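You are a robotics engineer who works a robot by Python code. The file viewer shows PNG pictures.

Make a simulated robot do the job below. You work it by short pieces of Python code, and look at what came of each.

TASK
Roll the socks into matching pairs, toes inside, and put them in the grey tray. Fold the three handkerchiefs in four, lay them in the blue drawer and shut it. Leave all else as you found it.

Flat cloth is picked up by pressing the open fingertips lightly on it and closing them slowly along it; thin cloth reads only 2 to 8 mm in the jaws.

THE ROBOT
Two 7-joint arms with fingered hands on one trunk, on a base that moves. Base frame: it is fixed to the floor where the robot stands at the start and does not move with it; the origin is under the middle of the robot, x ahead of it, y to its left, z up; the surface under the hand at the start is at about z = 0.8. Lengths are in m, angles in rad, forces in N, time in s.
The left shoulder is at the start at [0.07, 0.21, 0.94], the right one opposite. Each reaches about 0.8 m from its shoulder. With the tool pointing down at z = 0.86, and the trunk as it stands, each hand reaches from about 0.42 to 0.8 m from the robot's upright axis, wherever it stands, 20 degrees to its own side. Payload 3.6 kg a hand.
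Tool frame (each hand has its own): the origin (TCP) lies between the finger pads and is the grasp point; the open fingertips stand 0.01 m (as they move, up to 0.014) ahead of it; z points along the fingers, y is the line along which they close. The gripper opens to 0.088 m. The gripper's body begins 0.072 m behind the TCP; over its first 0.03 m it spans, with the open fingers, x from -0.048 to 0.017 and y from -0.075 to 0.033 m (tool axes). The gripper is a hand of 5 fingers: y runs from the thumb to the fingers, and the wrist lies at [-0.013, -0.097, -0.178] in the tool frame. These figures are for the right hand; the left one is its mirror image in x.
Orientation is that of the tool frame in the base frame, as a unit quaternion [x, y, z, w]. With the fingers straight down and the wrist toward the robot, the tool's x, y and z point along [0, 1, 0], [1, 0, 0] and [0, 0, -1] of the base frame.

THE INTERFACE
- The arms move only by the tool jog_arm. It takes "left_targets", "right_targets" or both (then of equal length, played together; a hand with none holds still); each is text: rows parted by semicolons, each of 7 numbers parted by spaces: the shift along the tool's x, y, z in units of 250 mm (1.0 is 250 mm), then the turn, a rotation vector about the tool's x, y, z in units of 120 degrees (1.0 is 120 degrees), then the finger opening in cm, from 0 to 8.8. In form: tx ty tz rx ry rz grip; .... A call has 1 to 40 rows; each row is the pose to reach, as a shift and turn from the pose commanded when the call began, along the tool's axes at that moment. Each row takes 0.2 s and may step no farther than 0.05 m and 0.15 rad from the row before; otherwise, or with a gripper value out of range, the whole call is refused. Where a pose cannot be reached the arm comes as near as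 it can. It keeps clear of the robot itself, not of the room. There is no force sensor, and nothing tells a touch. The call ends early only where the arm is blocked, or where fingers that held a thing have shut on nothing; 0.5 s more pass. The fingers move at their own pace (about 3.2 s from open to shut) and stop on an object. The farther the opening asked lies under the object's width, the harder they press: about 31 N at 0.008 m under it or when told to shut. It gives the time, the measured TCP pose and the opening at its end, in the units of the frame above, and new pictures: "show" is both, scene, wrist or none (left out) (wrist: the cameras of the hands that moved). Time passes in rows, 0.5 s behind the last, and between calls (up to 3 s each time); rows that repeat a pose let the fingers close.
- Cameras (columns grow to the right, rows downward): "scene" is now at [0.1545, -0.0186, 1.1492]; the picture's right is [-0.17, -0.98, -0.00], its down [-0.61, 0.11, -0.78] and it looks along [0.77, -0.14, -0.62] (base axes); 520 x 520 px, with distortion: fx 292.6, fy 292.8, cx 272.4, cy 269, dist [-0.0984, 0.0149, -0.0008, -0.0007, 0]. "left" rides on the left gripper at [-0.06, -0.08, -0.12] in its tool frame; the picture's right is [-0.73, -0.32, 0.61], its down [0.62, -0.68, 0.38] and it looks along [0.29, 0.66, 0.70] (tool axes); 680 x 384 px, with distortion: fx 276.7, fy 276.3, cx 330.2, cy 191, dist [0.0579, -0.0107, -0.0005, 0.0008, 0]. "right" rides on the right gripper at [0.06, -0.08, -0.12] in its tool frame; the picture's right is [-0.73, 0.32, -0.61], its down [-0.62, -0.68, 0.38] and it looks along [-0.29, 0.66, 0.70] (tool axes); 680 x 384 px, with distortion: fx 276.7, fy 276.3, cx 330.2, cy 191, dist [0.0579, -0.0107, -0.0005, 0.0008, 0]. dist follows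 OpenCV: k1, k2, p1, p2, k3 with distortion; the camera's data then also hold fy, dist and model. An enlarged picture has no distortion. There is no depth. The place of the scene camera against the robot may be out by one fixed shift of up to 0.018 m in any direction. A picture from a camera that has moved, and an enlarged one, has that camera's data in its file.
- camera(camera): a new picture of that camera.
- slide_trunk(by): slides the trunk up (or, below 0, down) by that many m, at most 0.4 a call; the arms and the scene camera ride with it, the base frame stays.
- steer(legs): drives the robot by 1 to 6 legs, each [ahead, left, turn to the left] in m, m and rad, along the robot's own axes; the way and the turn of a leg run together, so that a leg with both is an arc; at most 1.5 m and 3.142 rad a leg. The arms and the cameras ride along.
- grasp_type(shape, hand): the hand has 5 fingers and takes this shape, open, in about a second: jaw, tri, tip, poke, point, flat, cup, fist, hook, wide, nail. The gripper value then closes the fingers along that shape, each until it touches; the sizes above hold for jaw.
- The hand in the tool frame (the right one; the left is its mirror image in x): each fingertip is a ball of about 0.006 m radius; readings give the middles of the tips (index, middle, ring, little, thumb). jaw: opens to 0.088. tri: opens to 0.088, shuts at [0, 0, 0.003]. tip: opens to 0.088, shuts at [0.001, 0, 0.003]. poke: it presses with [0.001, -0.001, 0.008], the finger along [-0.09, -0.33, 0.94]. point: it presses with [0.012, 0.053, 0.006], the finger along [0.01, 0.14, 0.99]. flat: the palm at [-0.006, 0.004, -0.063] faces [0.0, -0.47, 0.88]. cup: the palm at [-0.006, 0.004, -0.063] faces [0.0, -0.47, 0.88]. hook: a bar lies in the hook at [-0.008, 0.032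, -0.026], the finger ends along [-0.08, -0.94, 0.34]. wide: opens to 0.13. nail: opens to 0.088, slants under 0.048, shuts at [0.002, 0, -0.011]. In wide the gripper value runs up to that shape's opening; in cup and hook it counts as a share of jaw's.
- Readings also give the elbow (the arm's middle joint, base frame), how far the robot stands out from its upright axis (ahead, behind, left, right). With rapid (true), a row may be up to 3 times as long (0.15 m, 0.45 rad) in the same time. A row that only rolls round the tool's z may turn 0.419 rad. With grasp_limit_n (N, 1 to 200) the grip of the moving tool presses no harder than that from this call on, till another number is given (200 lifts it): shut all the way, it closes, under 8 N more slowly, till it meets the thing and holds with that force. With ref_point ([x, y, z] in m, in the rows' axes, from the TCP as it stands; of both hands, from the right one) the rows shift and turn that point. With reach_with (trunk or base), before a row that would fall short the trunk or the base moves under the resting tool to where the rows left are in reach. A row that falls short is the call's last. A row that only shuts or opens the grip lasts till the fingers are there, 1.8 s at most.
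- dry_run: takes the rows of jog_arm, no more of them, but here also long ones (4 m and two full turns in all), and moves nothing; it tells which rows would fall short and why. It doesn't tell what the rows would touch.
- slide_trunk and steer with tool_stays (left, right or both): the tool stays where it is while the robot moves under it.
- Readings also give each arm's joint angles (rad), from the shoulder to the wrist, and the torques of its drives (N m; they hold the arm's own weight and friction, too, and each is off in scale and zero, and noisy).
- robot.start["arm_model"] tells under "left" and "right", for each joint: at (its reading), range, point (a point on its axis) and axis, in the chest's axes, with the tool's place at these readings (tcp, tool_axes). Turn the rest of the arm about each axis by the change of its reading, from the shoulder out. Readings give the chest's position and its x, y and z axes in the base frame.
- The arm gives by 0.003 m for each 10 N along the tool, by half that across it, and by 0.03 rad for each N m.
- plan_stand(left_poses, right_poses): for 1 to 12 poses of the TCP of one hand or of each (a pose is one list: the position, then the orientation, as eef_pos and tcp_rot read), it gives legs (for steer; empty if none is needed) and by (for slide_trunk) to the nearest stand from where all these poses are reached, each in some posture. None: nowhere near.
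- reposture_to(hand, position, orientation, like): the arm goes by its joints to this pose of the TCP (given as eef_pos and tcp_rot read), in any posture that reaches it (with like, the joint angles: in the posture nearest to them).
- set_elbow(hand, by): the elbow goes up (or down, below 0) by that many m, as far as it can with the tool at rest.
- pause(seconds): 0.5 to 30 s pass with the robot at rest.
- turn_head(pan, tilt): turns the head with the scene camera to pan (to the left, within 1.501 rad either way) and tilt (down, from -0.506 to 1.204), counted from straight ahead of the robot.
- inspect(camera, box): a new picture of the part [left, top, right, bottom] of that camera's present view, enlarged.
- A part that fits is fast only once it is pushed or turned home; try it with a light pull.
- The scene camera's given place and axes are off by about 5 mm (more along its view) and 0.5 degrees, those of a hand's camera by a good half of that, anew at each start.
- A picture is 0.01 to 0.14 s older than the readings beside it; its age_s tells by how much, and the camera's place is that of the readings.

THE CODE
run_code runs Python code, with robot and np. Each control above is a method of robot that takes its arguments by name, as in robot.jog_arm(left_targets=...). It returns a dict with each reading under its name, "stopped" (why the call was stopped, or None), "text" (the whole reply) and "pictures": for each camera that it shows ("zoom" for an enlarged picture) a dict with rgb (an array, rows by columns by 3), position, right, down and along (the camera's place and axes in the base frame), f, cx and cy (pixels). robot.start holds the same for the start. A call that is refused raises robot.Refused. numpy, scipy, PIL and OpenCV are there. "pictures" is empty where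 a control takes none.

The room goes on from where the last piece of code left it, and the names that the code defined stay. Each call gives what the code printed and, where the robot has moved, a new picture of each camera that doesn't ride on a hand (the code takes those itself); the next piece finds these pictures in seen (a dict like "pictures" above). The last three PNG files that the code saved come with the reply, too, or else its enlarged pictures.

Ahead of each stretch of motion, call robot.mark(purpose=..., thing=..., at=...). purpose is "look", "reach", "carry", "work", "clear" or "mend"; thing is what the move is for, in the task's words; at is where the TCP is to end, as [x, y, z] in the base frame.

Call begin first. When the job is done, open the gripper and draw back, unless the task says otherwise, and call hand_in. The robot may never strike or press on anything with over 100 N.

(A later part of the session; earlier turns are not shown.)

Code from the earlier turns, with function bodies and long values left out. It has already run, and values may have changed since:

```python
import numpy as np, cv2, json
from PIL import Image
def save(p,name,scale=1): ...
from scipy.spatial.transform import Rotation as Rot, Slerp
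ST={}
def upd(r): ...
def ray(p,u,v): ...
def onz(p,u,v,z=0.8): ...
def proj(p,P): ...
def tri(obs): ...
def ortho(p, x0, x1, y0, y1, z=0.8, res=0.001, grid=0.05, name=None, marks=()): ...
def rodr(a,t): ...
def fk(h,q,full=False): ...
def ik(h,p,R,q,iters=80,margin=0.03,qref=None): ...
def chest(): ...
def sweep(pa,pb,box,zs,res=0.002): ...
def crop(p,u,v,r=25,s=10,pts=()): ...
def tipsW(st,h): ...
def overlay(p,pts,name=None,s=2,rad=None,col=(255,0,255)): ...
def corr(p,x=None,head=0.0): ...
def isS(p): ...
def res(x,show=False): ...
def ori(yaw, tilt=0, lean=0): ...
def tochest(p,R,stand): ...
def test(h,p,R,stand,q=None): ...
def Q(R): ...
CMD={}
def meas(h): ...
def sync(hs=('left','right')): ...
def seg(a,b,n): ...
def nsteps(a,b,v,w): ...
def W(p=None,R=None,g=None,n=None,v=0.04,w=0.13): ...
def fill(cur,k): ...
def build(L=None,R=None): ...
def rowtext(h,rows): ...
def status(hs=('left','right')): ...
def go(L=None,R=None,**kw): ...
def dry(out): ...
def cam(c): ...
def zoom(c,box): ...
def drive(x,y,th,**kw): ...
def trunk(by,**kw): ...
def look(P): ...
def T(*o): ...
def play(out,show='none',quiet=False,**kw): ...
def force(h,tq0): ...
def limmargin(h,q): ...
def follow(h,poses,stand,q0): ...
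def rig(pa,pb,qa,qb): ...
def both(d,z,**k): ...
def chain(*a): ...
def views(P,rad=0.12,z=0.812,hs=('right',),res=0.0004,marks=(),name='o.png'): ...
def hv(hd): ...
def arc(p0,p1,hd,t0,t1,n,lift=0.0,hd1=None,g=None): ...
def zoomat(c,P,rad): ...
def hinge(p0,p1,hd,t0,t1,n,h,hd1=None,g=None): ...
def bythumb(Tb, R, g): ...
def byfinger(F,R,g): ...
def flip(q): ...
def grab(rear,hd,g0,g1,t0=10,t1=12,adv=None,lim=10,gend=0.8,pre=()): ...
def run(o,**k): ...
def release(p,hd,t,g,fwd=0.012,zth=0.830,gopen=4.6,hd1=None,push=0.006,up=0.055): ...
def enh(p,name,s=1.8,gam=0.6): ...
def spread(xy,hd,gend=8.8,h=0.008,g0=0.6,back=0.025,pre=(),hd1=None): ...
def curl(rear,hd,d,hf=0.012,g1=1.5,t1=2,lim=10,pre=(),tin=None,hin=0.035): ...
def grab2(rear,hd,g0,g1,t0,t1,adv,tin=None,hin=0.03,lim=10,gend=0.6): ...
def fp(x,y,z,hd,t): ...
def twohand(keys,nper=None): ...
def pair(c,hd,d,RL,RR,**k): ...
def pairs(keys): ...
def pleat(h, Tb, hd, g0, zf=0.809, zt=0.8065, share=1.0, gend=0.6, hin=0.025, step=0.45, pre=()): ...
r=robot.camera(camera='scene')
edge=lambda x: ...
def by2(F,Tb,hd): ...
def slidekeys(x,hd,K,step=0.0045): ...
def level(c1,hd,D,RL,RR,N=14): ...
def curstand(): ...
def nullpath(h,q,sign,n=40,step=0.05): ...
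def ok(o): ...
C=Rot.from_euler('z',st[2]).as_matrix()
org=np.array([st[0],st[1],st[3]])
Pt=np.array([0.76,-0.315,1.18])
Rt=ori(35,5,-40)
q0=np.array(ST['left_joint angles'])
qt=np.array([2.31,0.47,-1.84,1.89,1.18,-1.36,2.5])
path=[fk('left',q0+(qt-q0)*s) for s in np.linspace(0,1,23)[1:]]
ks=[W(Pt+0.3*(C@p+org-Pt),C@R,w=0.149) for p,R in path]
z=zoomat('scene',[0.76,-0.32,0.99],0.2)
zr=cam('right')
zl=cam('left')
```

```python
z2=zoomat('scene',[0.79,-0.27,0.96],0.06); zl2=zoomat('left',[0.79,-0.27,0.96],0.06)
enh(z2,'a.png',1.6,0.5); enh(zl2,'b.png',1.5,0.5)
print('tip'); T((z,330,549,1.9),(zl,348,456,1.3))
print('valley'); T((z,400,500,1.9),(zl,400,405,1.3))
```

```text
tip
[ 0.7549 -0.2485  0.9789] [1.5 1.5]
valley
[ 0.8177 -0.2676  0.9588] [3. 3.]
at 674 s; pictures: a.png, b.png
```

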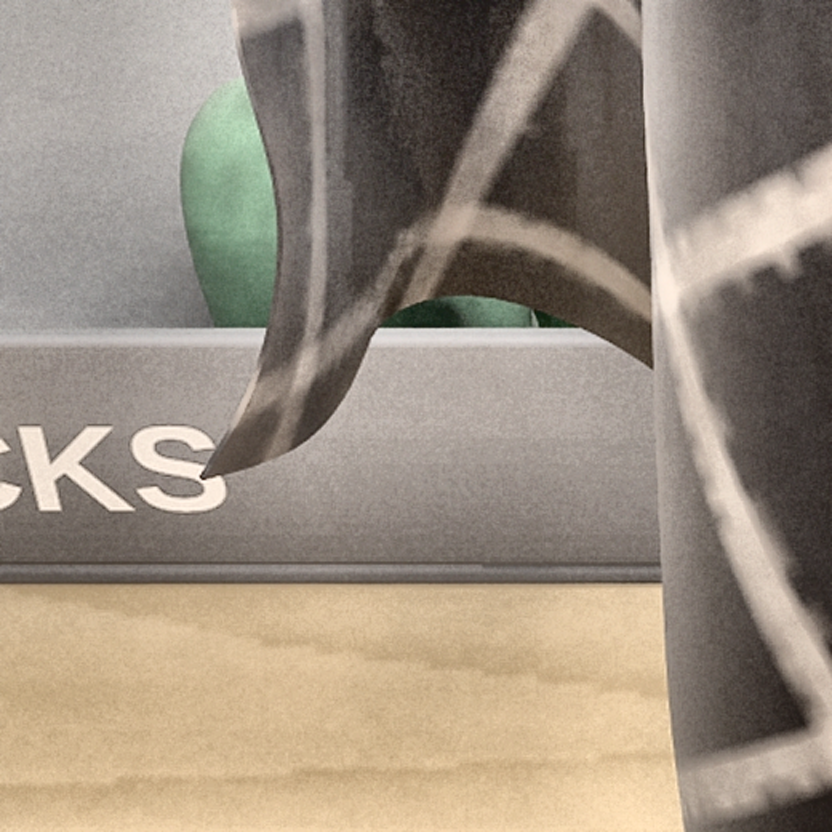

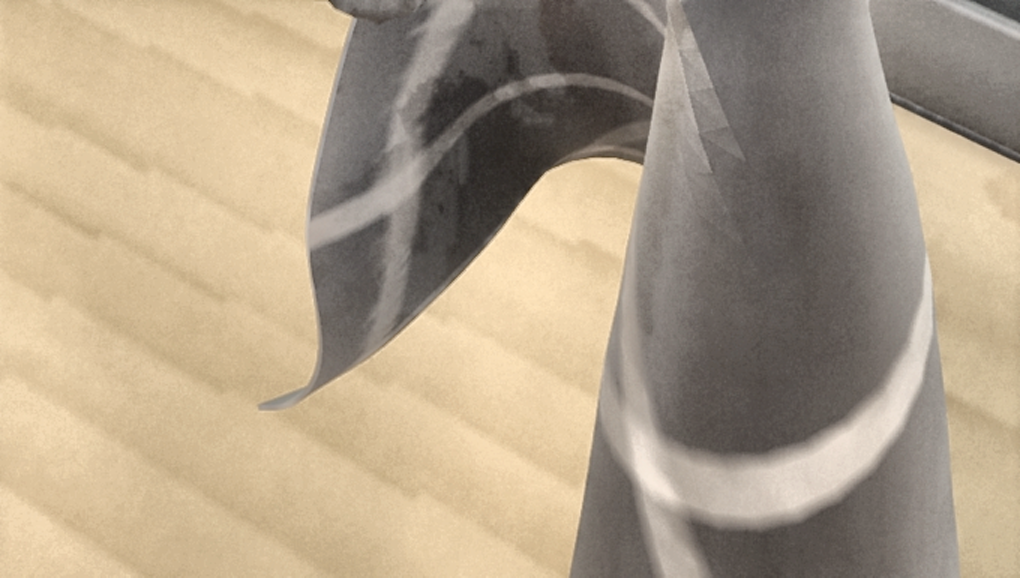

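```python
tK=T((z2,203,478,1.6),(zl2,260,407,1.5)); cK=T((z2,305,372,1.6),(zl2,375,335,1.5))
PG=cK.copy(); RG=ori(68,0,-60)
robot.mark(purpose='reach',thing='black handkerchief, second corner',at=list(map(float,PG)))
o=build(R=[W(np.array([0.665,-0.45,0.965]),ori(35,8,25),3.0,v=0.03,w=0.14),W(np.array([0.635,-0.34,0.99]),ori(60,5,-20),v=0.03,w=0.14),W(np.array([0.67,-0.25,1.01]),ori(68,0,-50),v=0.03,w=0.14),W(PG-0.045*RG[:,2],RG,v=0.02)])
run(o,show='wrist')
z=zoomat('scene',PG,0.12); zr=zoomat('right',PG,0.06); zl3=zoomat('left',PG,0.06)
enh(z,'a.png',1.6,0.55); enh(zr,'b.png',1.5,0.55); enh(zl3,'c.png',1.5,0.55); print(tipsW(ST,'right').round(3))
```

```text
[ 0.7501 -0.2456  0.9821] [0.5 0.5]
[ 0.7652 -0.2583  0.9874] [0.2 0.2]
right p [ 0.7286 -0.243   1.0093] err mm [-0.5  0.7 -0.6] 0.3deg w 0.0292 q [ 2.09  0.01 -2.04  1.91  0.63 -1.12  0.77] elb [0.534, -0.532, 1.253]
[[ 0.738 -0.224  1.003]
 [ 0.745 -0.227  1.016]
 [ 0.748 -0.227  1.029]
 [ 0.745 -0.225  1.046]
 [ 0.722 -0.264  1.008]]
at 680 s; pictures: scene, a.png, b.png, c.png
```

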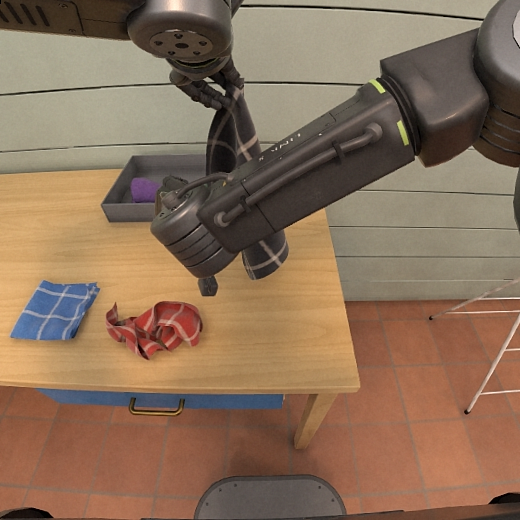

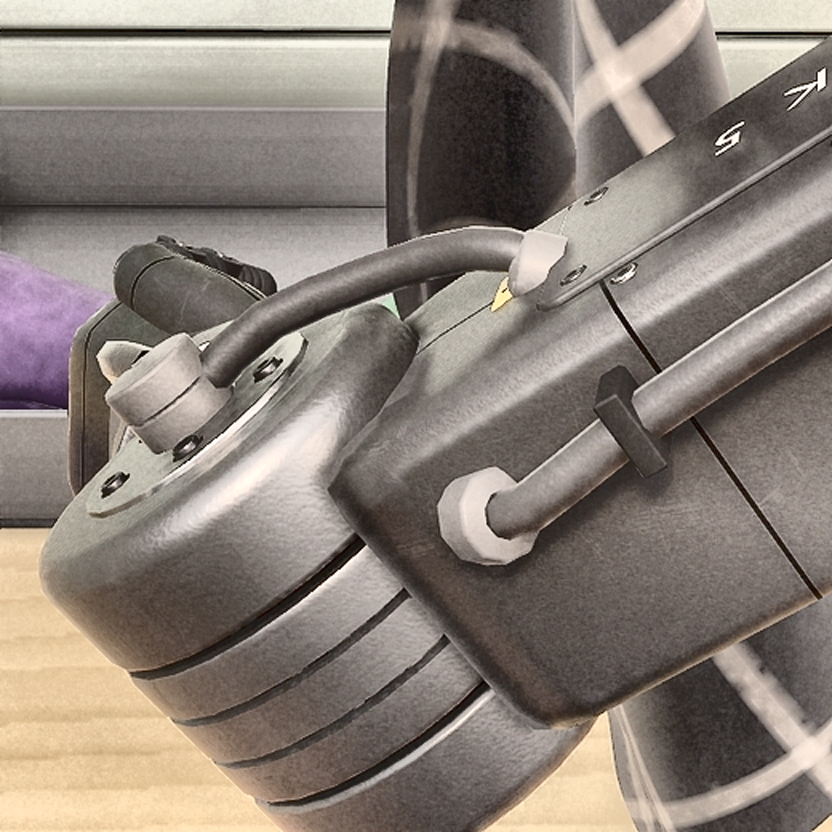

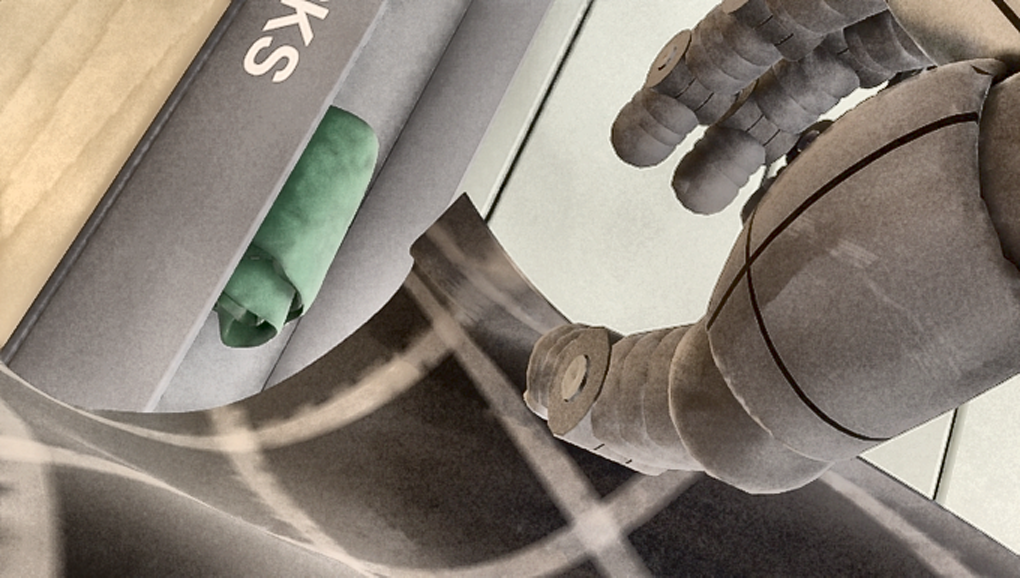

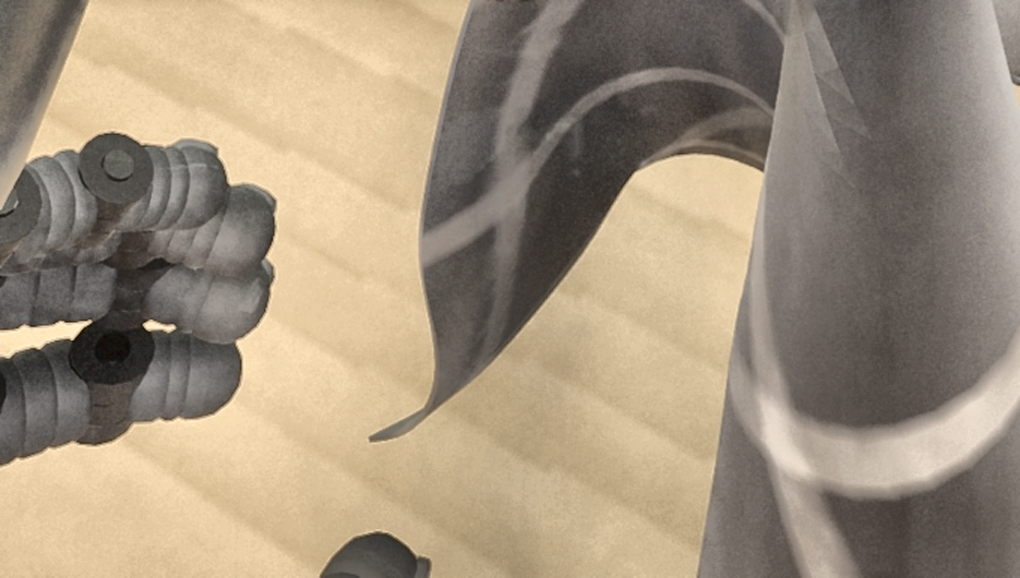

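```python
tK=T((zr,466,194,1.5),(zl3,372,439,1.5),(z2,203,478,1.6)); cK=T((zr,466,275,1.5),(z2,305,372,1.6))
PG=cK+0.004*(cK-tK)/np.linalg.norm(cK-tK); print(PG,np.linalg.norm(PG-CMD['left'][0]))
o=build(R=[W(PG,RG,2.6,v=0.012),W(g=0.0,n=5),W(n=2),W(PG+[-0.025,-0.004,0.004],v=0.01)])
run(o,show='wrist',grasp_limit_n=20)
zr=zoomat('right',CMD['right'][0],0.06); zl3=zoomat('left',CMD['right'][0],0.06)
enh(zr,'b.png',1.5,0.55); enh(zl3,'c.png',1.5,0.55); print(np.round(ST['right_fingertips'],4).tolist())
```

```text
[ 0.7446 -0.2459  0.9797] [3.9 2.4 5.4]
[ 0.7829 -0.2562  0.9743] [1.3 1.3]
[ 0.7867 -0.2573  0.9737] 0.21616235851910667
right p [ 0.7617 -0.2603  0.9774] err mm [-0.   1.  -0.3] 0.4deg w 0.0004 q [ 1.93  0.09 -2.03  1.84  0.5  -1.09  0.69] elb [0.553, -0.555, 1.207]
[[0.0083, 0.0059, 0.003], [-0.0099, 0.0057, 0.0019], [-0.0223, 0.0024, 0.0013], [-0.0358, 0.0029, -0.0098], [0.0004, 0.0039, -0.0018]]
at 685 s; pictures: scene, b.png, c.png
```

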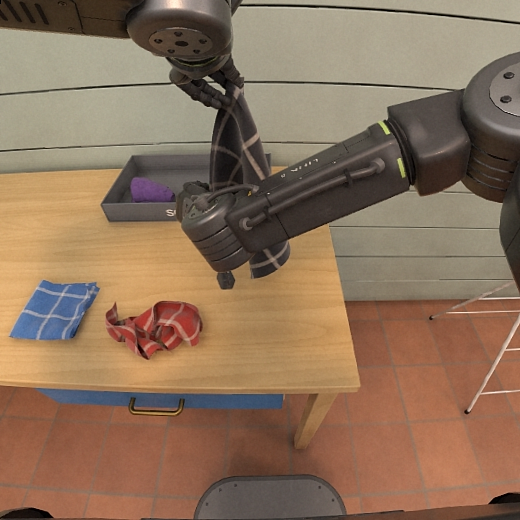

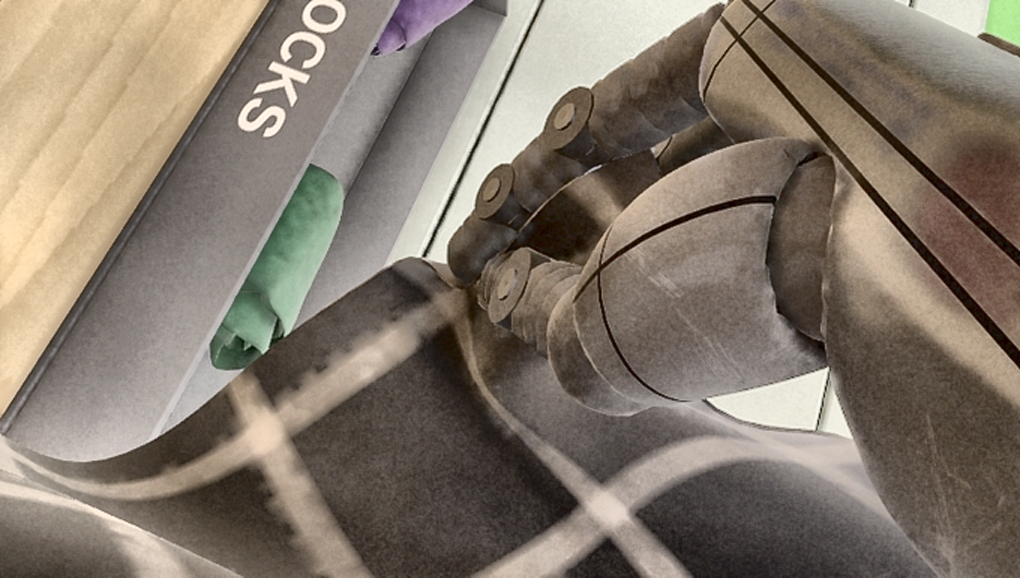

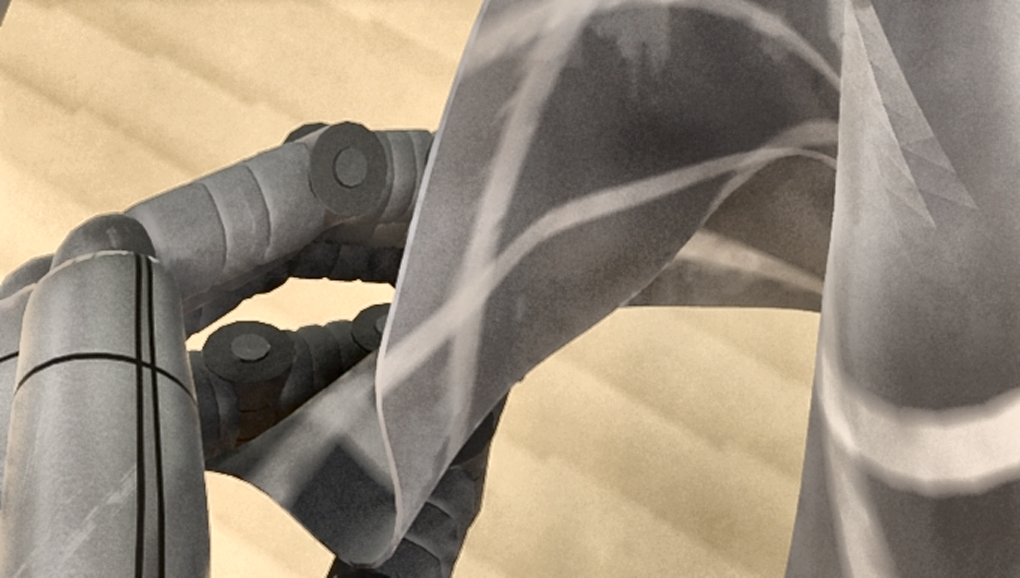

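```python
robot.mark(purpose='mend',thing='black handkerchief, second corner',at=[0.768,-0.256,0.985])
PG2=np.array([0.768,-0.256,0.985])
o=build(R=[W(PG+[-0.003,0,0],v=0.012),W(g=2.4,n=5),W(PG2,v=0.008),W(n=4)])
run(o,show='wrist')
zr=zoomat('right',CMD['right'][0],0.05); zl3=zoomat('left',CMD['right'][0],0.05)
overlay(zr,[CMD['right'][0]],'b.png',1.5); enh({'rgb':np.array(Image.open('b.png'))},'b.png',1.0,0.55); enh(zl3,'c.png',1.5,0.55)
```

```text
right p [ 0.7681 -0.2557  0.9845] err mm [ 0.1  0.3 -0.5] 0.3deg w 0.0222 q [ 1.95  0.07 -2.03  1.8   0.53 -1.07  0.67] elb [0.551, -0.551, 1.211]
at 689 s; pictures: scene, b.png, c.png
```

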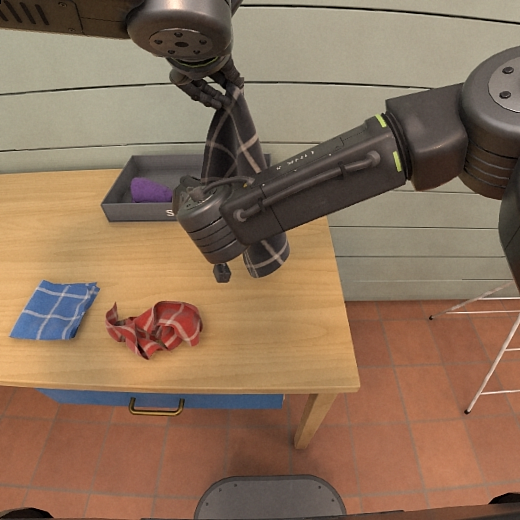

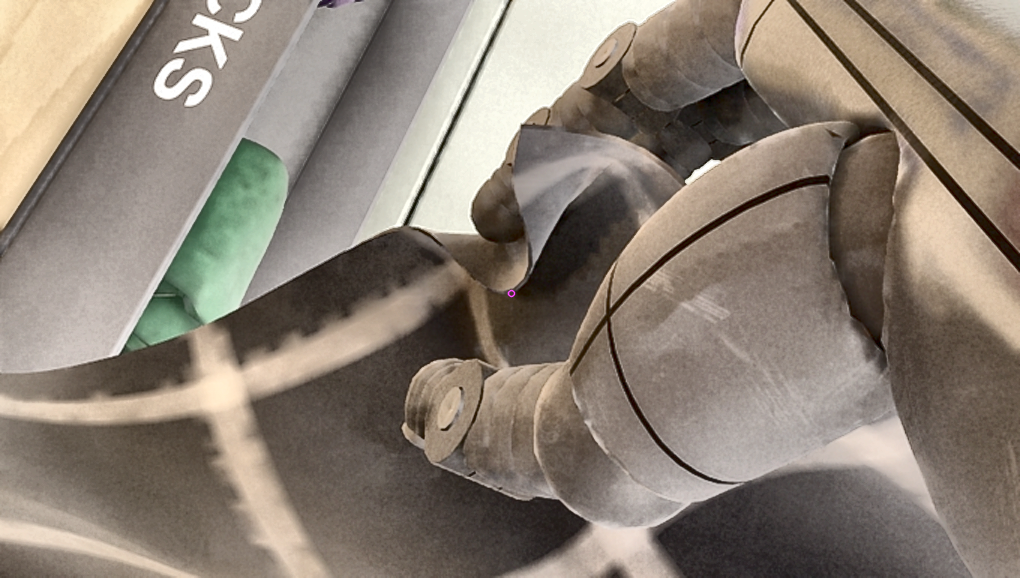

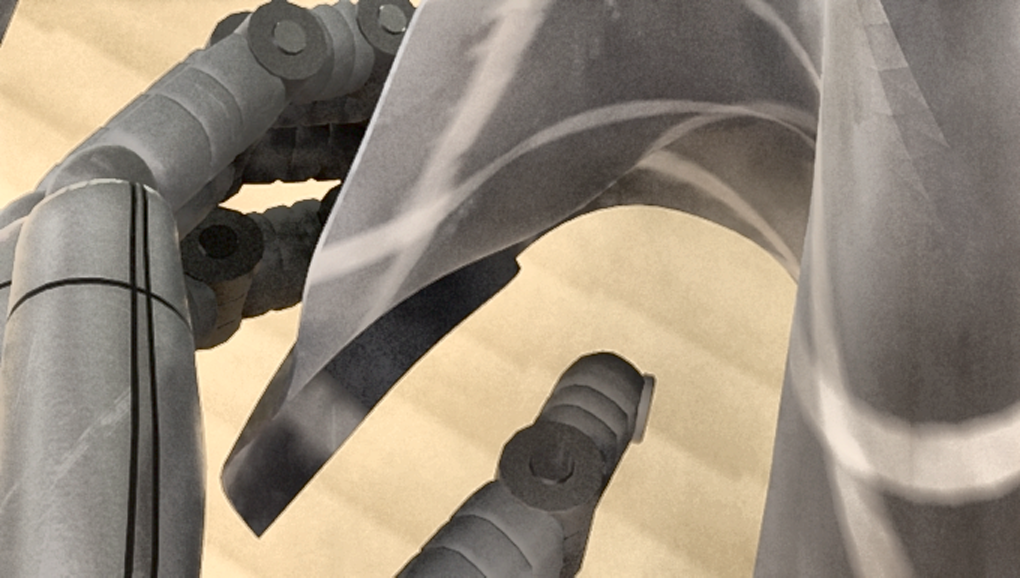

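```python
tK=T((zr,521,125,1.5),(zl3,262,537,1.5)); print(tipsW(ST,'right').round(3))
o=build(R=[W(PG2+[0.002,0.009,0.0],g=3.2,n=3),W(PG2+[-0.018,0.018,0.006],v=0.008),W(n=5)])
run(o,show='wrist')
zr=zoomat('right',CMD['right'][0],0.05); zl3=zoomat('left',CMD['right'][0],0.05)
overlay(zr,[CMD['right'][0]],'b.png',1.5); enh({'rgb':np.array(Image.open('b.png'))},'b.png',1.0,0.55); enh(zl3,'c.png',1.5,0.55)
```

```text
[ 0.7283 -0.2406  0.9799] [0.5 0.5]
[[ 0.774 -0.241  0.978]
 [ 0.782 -0.242  0.991]
 [ 0.787 -0.243  1.004]
 [ 0.784 -0.241  1.021]
 [ 0.764 -0.273  0.983]]
right p [ 0.7501 -0.2377  0.9903] err mm [ 0.1  0.3 -0.7] 0.4deg w 0.0303 q [ 1.95  0.03 -1.99  1.82  0.56 -1.13  0.67] elb [0.551, -0.537, 1.214]
at 693 s; pictures: scene, b.png, c.png
```

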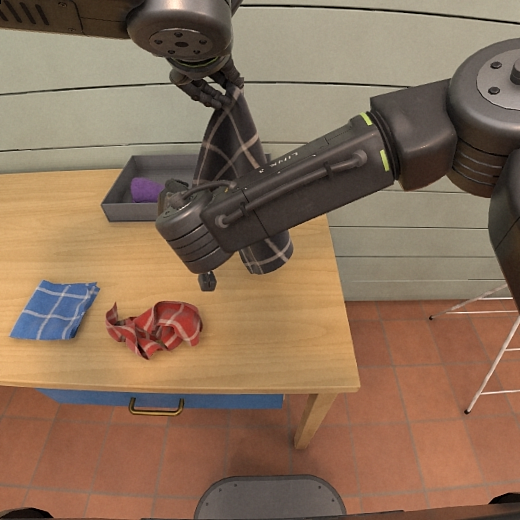

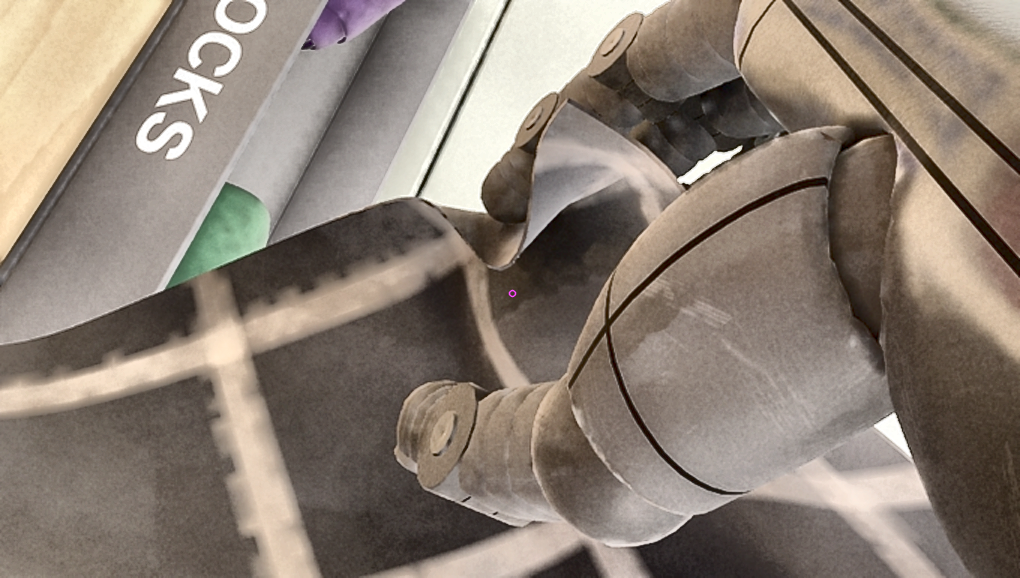

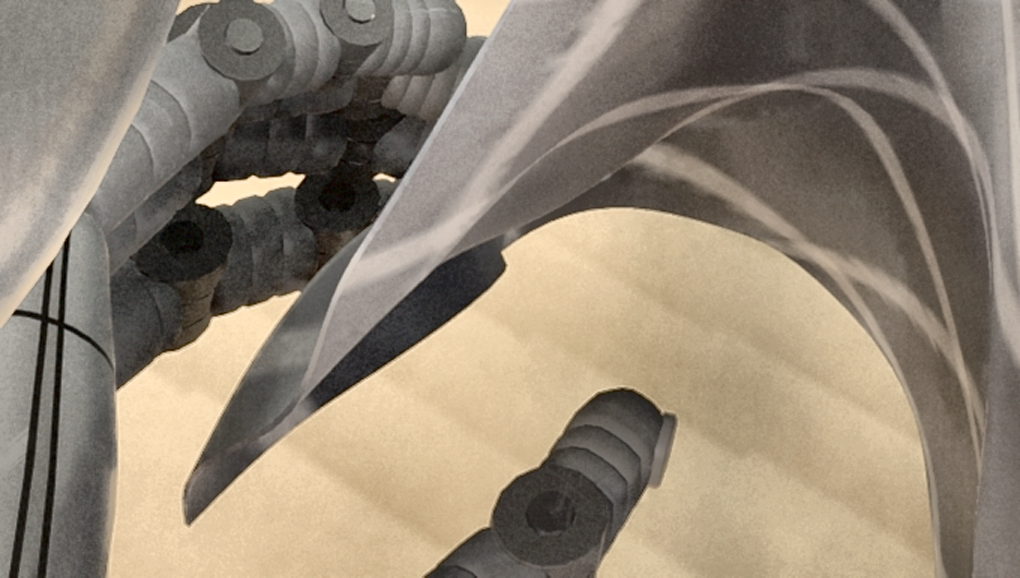

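```python
r=upd(robot.grasp_type(shape='tip',hand='right')); CMD['right'][2]=8.8; print(r['stopped'],np.round(ST['right_fingertips'],3).tolist())
upd(robot.pause(seconds=2.0))
zr=cam('right'); zl3=zoomat('left',CMD['right'][0],0.08)
enh(zr,'b.png',1.5,0.55); enh(zl3,'c.png',1.5,0.55)
```

```text
None [[-0.0, 0.049, 0.002], [-0.008, -0.002, -0.038], [-0.022, -0.006, -0.042], [-0.031, -0.007, -0.048], [0.0, -0.05, 0.001]]
at 696 s; pictures: scene, b.png, c.png
```

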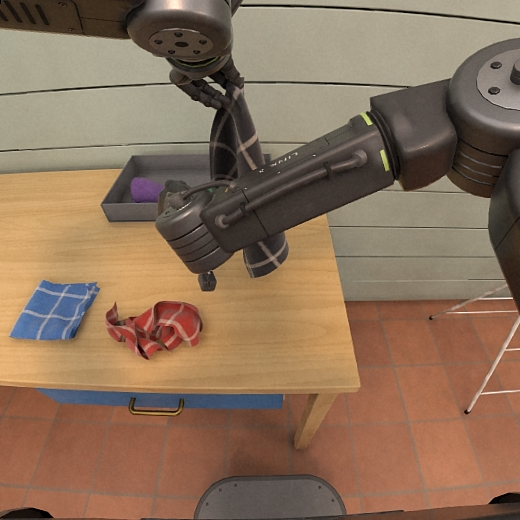

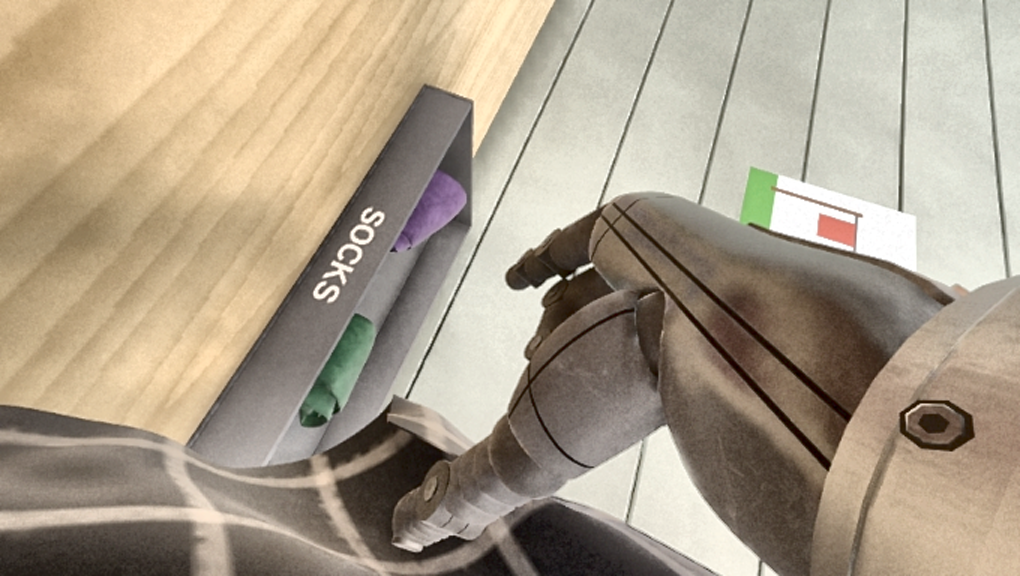

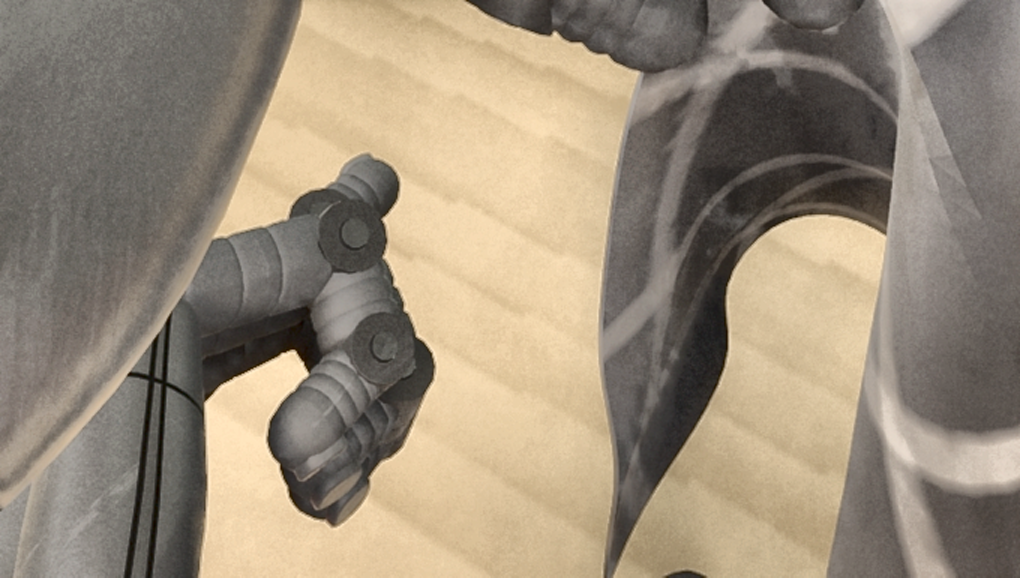

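```python
P=np.array([0.75,-0.265,0.98])
zr=zoomat('right',P,0.045); zl3=zoomat('left',P,0.055)
enh(zr,'b.png',1.5,0.55); enh(zl3,'c.png',1.5,0.55); print(tipsW(ST,'right').round(3))
```

```text
[[ 0.771 -0.193  0.989]
 [ 0.721 -0.229  1.016]
 [ 0.721 -0.232  1.031]
 [ 0.72  -0.233  1.043]
 [ 0.732 -0.285  0.991]]
at 699 s; pictures: b.png, c.png
```

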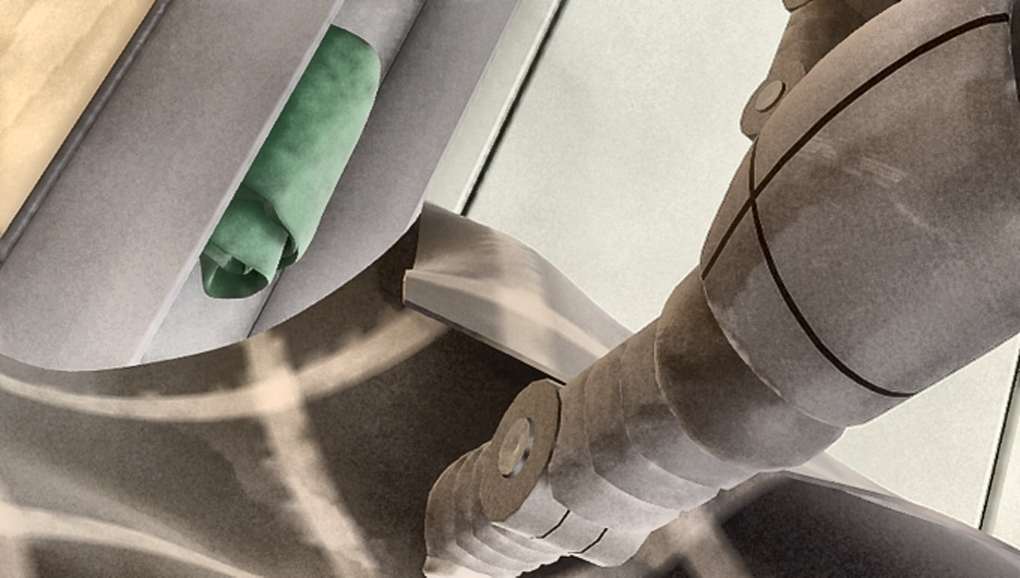

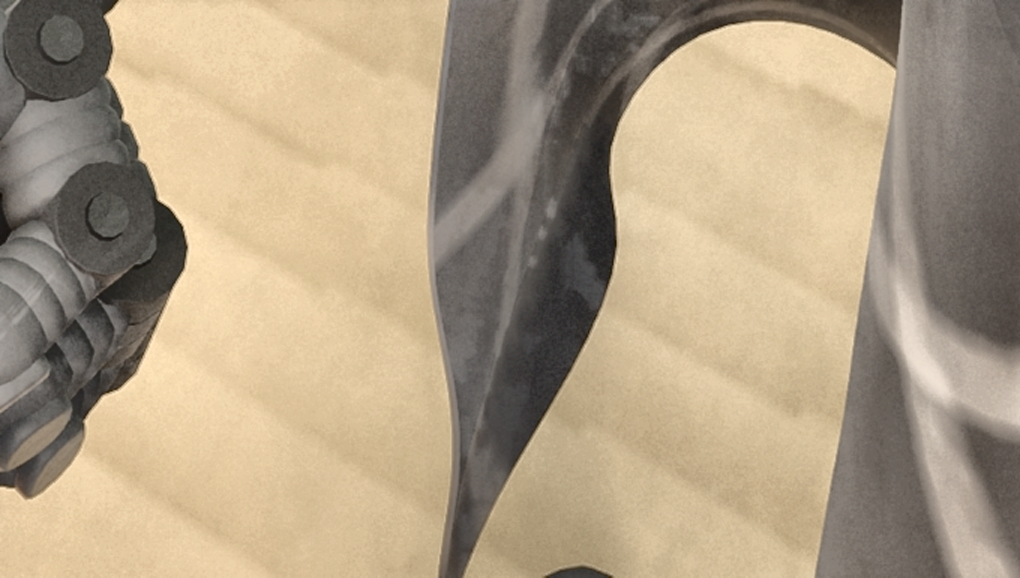

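```python
for nm,(u,v) in dict(cross=(520,305),tip=(405,302),edge_stripe=(503,352),side_stripe=(412,272)).items():
    o_,w_=ray(zr,u/1.5,v/1.5)
    print(nm)
    for d in (0.12,0.13,0.14,0.15,0.16,0.17): X=o_+d*w_; print('   ',X.round(3),(proj(zl3,X)[0]*1.5).round(0),round(np.linalg.norm(X-CMD['left'][0]),3))
print(zr['f'])
```

```text
cross
    [ 0.716 -0.265  0.986] [337. 701.] 0.206
    [ 0.726 -0.265  0.985] [393. 604.] 0.205
    [ 0.735 -0.265  0.983] [446. 512.] 0.204
    [ 0.745 -0.266  0.982] [496. 426.] 0.204
    [ 0.755 -0.266  0.981] [544. 344.] 0.205
    [ 0.765 -0.266  0.98 ] [589. 266.] 0.206
tip
    [ 0.714 -0.269  0.974] [373. 774.] 0.216
    [ 0.723 -0.27   0.972] [430. 682.] 0.216
    [ 0.733 -0.27   0.97 ] [484. 596.] 0.216
    [ 0.743 -0.271  0.968] [534. 515.] 0.217
    [ 0.753 -0.271  0.966] [582. 438.] 0.219
    [ 0.762 -0.272  0.964] [627. 365.] 0.22
edge_stripe
    [ 0.715 -0.27   0.986] [377. 726.] 0.204
    [ 0.725 -0.271  0.985] [436. 630.] 0.203
    [ 0.735 -0.271  0.984] [491. 539.] 0.203
    [ 0.745 -0.272  0.983] [544. 452.] 0.203
    [ 0.755 -0.273  0.982] [593. 371.] 0.203
    [ 0.765 -0.273  0.981] [640. 293.] 0.204
side_stripe
    [ 0.714 -0.266  0.973] [349. 762.] 0.217
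    [ 0.723 -0.266  0.971] [405. 670.] 0.218
    [ 0.733 -0.267  0.969] [457. 583.] 0.218
    [ 0.743 -0.267  0.967] [506. 502.] 0.219
    [ 0.753 -0.267  0.965] [553. 425.] 0.22
    [ 0.762 -0.268  0.963] [597. 352.] 0.222
674.1
at 699 s; pictures: none, as the robot has not moved
```

```python
PG=np.array([0.7385,-0.2655,0.9835]); RG=ori(76,0,-60)
o=build(R=[W(PG,RG,2.6,n=12),W(g=0.0,n=6),W(n=2),W(PG+[-0.02,-0.002,0.003],v=0.01)])
run(o,show='wrist',grasp_limit_n=12)
zr=zoomat('right',CMD['right'][0],0.05)
enh(zr,'b.png',1.5,0.55); enh(cam('left'),'c.png',1.5,0.55); print(np.round(ST['right_fingertips'],4).tolist())
```

```text
right p [ 0.7182 -0.2675  0.9867] err mm [-0.3  0.   0.2] 0.1deg w 0.0059 q [ 1.97  0.19 -2.02  2.05  0.44 -1.07  0.69] elb [0.545, -0.587, 1.22]
[[0.0024, 0.0041, 0.0017], [-0.0066, -0.0014, -0.049], [-0.021, -0.0039, -0.0547], [-0.0313, -0.0052, -0.0591], [0.0011, -0.0041, 0.001]]
at 707 s; pictures: scene, b.png, c.png
```

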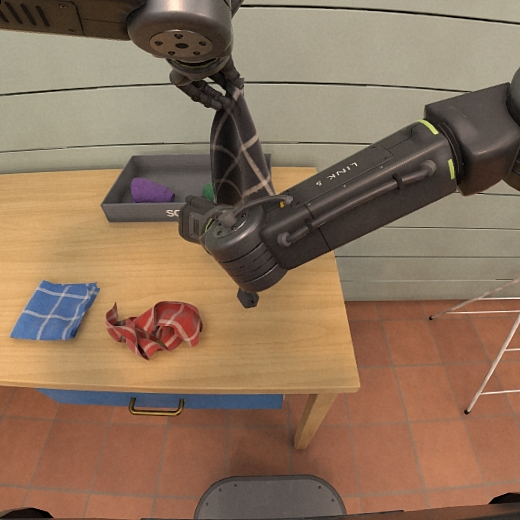

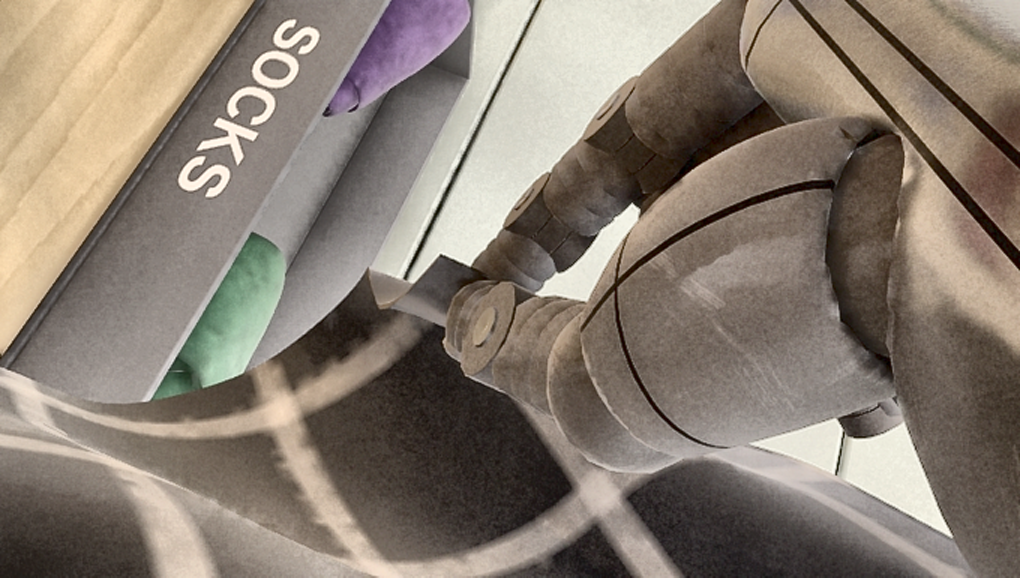

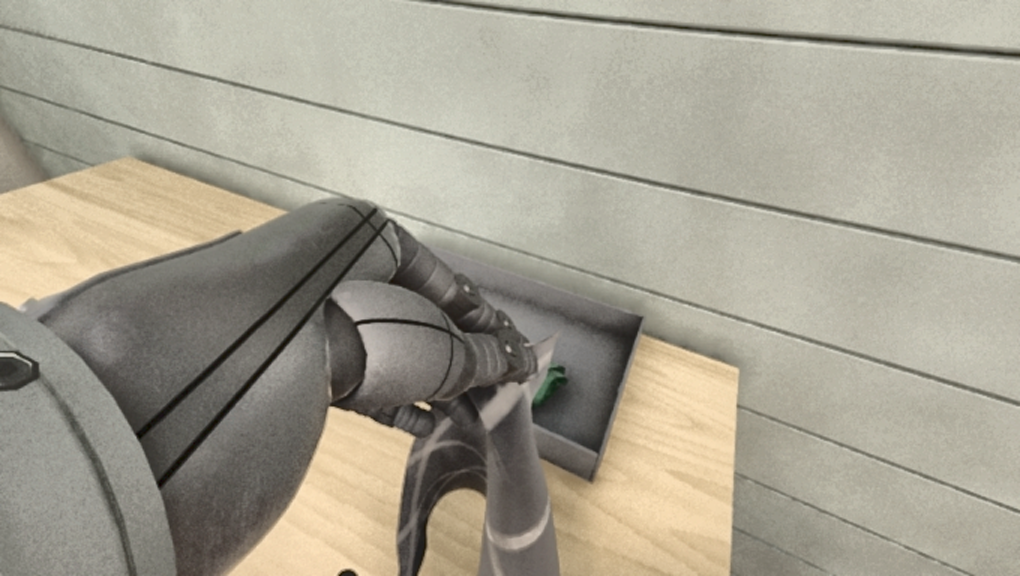

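```python
robot.mark(purpose='work',thing='black handkerchief',at=[0.715,-0.51,1.10])
Lk=[([0.78,-0.305,1.16],ori(48,3,-45)),([0.775,-0.30,1.13],ori(52,0,-48)),([0.745,-0.298,1.11],ori(55,-3,-48)),([0.727,-0.30,1.10],ori(55,-5,-48))]
Rk=[([0.665,-0.30,1.0],ori(80,0,-50)),([0.645,-0.41,1.02],ori(82,0,-30)),([0.68,-0.49,1.07],ori(80,5,-10)),([0.715,-0.512,1.10],ori(75,8,0))]
o=build(L=[W(np.array(p),R,v=0.022) for p,R in Lk],R=[W(np.array(p),R,v=0.022) for p,R in Rk])
print([round(np.linalg.norm(a[0]-b[0]),3) for a,b in zip(o['left'],o['right'])])
run(o,show='wrist',grasp_limit_n=14)
upd(robot.pause(seconds=1.0))
z=zoomat('scene',[0.72,-0.41,0.98],0.21); zr=cam('right'); zl=cam('left')
enh(z,'a.png',1.9,0.6); enh(zl,'b.png',1.3,0.6); enh(zr,'c.png',1.3,0.6)
```

```text
[np.float64(0.197), np.float64(0.194), np.float64(0.197), np.float64(0.192), np.float64(0.19), np.float64(0.19), np.float64(0.192), np.float64(0.196), np.float64(0.203), np.float64(0.197), np.float64(0.195), np.float64(0.196), np.float64(0.2), np.float64(0.207), np.float64(0.206), np.float64(0.208), np.float64(0.212)]
left p [ 0.7275 -0.299   1.0993] err mm [ 0.5  1.  -0.7] 0.2deg w 0.0 q [ 2.37  0.46 -2.03  2.12  1.19 -1.35  3.01] elb [0.492, -0.018, 1.306]
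right p [ 0.7146 -0.5125  1.0999] err mm [-0.4 -0.5 -0.1] 0.2deg w 0.0033 q [ 2.15  0.88 -1.92  1.56  2.47 -1.1  -0.82] elb [0.437, -0.769, 1.221]
at 713 s; pictures: scene, a.png, b.png, c.png
```

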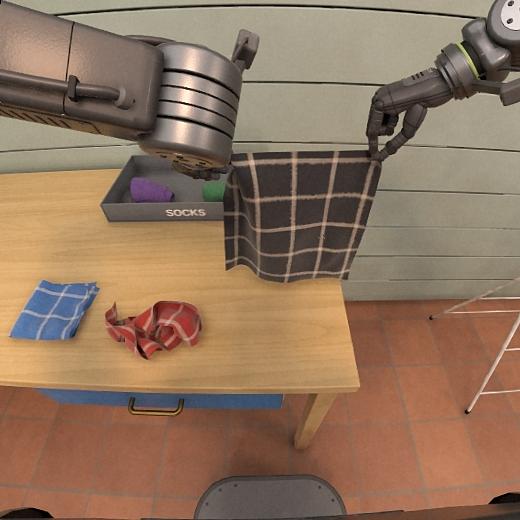

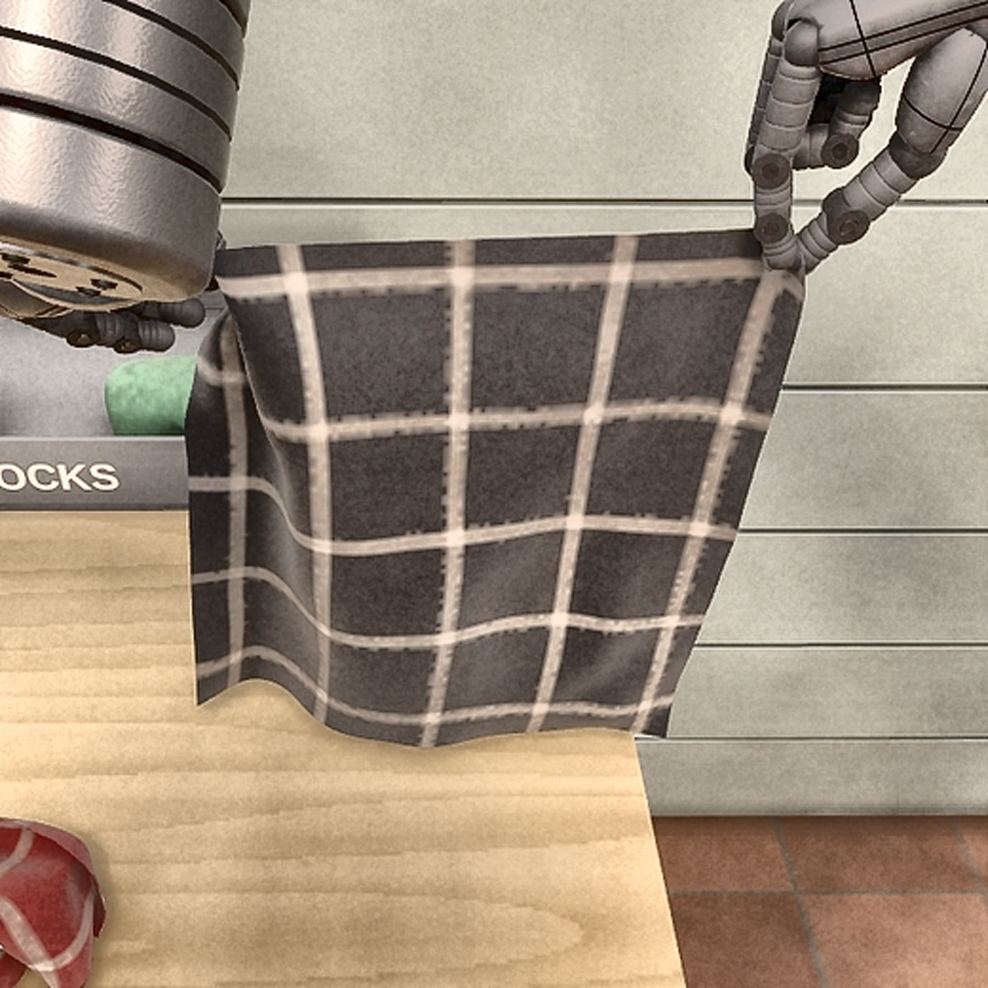

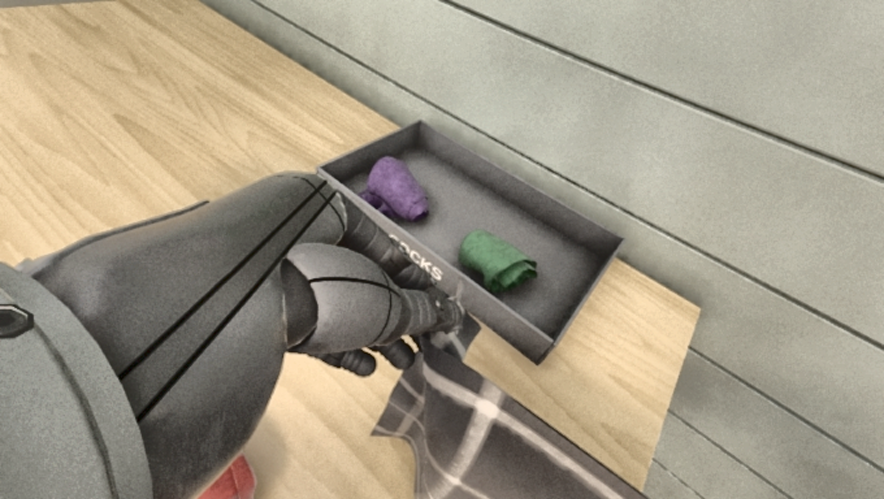

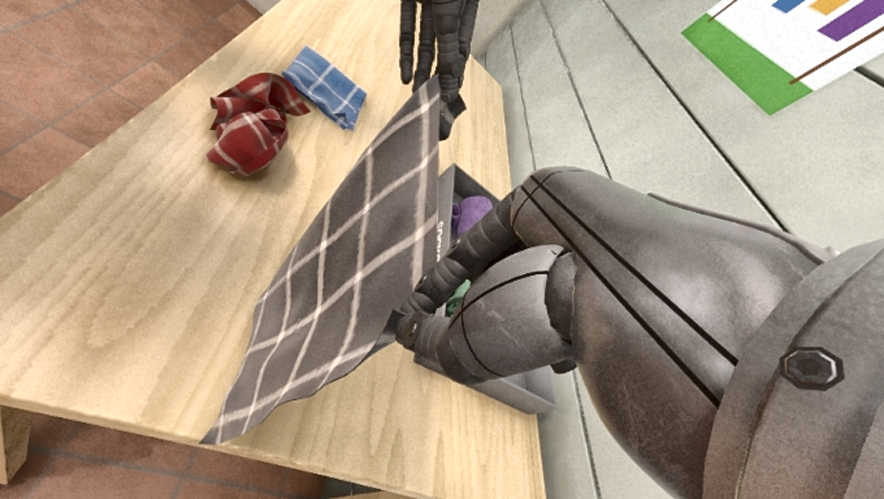

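```python
import inspect as _i
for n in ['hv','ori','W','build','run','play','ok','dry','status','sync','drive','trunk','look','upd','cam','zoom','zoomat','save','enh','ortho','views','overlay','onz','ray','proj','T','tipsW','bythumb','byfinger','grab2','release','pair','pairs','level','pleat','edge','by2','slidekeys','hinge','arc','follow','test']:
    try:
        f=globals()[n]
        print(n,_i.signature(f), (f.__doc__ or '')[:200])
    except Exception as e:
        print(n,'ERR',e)
status()
```

```text
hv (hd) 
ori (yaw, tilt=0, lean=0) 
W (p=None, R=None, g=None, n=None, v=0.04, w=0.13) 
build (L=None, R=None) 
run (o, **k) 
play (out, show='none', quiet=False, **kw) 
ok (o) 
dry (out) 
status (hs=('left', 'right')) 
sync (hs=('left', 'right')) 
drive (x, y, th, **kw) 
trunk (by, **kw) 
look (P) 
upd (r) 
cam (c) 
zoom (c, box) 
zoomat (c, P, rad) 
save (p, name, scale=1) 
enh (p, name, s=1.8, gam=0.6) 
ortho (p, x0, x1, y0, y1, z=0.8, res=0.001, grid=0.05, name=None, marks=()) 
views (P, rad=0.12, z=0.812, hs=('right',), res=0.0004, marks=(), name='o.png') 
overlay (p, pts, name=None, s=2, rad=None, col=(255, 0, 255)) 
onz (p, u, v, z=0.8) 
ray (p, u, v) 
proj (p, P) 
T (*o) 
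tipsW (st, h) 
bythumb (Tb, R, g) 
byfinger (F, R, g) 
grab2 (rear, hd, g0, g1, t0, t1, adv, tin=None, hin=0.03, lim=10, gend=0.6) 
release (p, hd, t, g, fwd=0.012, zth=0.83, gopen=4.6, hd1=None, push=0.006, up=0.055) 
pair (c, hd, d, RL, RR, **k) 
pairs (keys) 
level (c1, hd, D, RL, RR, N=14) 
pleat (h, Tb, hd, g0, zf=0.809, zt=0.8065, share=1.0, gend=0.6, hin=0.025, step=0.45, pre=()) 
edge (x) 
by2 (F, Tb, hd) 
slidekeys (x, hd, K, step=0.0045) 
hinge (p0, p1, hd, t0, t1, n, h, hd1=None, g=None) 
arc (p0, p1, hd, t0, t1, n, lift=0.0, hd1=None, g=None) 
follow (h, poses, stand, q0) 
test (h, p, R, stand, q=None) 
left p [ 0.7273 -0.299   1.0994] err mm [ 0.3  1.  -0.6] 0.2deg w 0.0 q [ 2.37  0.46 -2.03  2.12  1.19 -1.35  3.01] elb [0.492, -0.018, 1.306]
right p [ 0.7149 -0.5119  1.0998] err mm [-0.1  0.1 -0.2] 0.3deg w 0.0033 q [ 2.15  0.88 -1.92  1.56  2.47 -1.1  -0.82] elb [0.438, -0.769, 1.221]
at 713 s; pictures: none, as the robot has not moved
```

```python
ps=cam('scene'); pl=cam('left'); pr=cam('right')
enh(ps,'s.png',1.8,0.6); enh(pl,'l.png',1.5,0.6); enh(pr,'r.png',1.5,0.6)
print(CMD['left'][0],CMD['left'][2],CMD['right'][0],CMD['right'][2])
print(np.round(ori(0,0,0),3)); print(np.round(ori(75,8,0),3)); print(np.round(ori(55,-5,-48),3))
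print(np.round(tipsW(ST,'left'),4)); print(np.round(tipsW(ST,'right'),4))
```

```text
[ 0.727 -0.3    1.1  ] 0.0 [ 0.715 -0.512  1.1  ] 0.0
[[ 0.  1.  0.]
 [ 1.  0.  0.]
 [ 0.  0. -1.]]
[[-0.966  0.256  0.036]
 [ 0.259  0.957  0.134]
 [ 0.     0.139 -0.99 ]]
[[-0.585  0.571  0.575]
 [ 0.331  0.816 -0.474]
 [-0.74  -0.087 -0.667]]
[[ 0.7363 -0.2944  1.0959]
 [ 0.7217 -0.299   1.092 ]
 [ 0.7132 -0.2928  1.0827]
 [ 0.7012 -0.2834  1.0799]
 [ 0.7319 -0.2991  1.1   ]]
[[ 0.7139 -0.5088  1.0984]
 [ 0.7191 -0.5214  1.1482]
 [ 0.7321 -0.5283  1.1535]
 [ 0.7415 -0.5329  1.1577]
 [ 0.7144 -0.5157  1.0985]]
at 715 s; pictures: s.png, l.png, r.png
```

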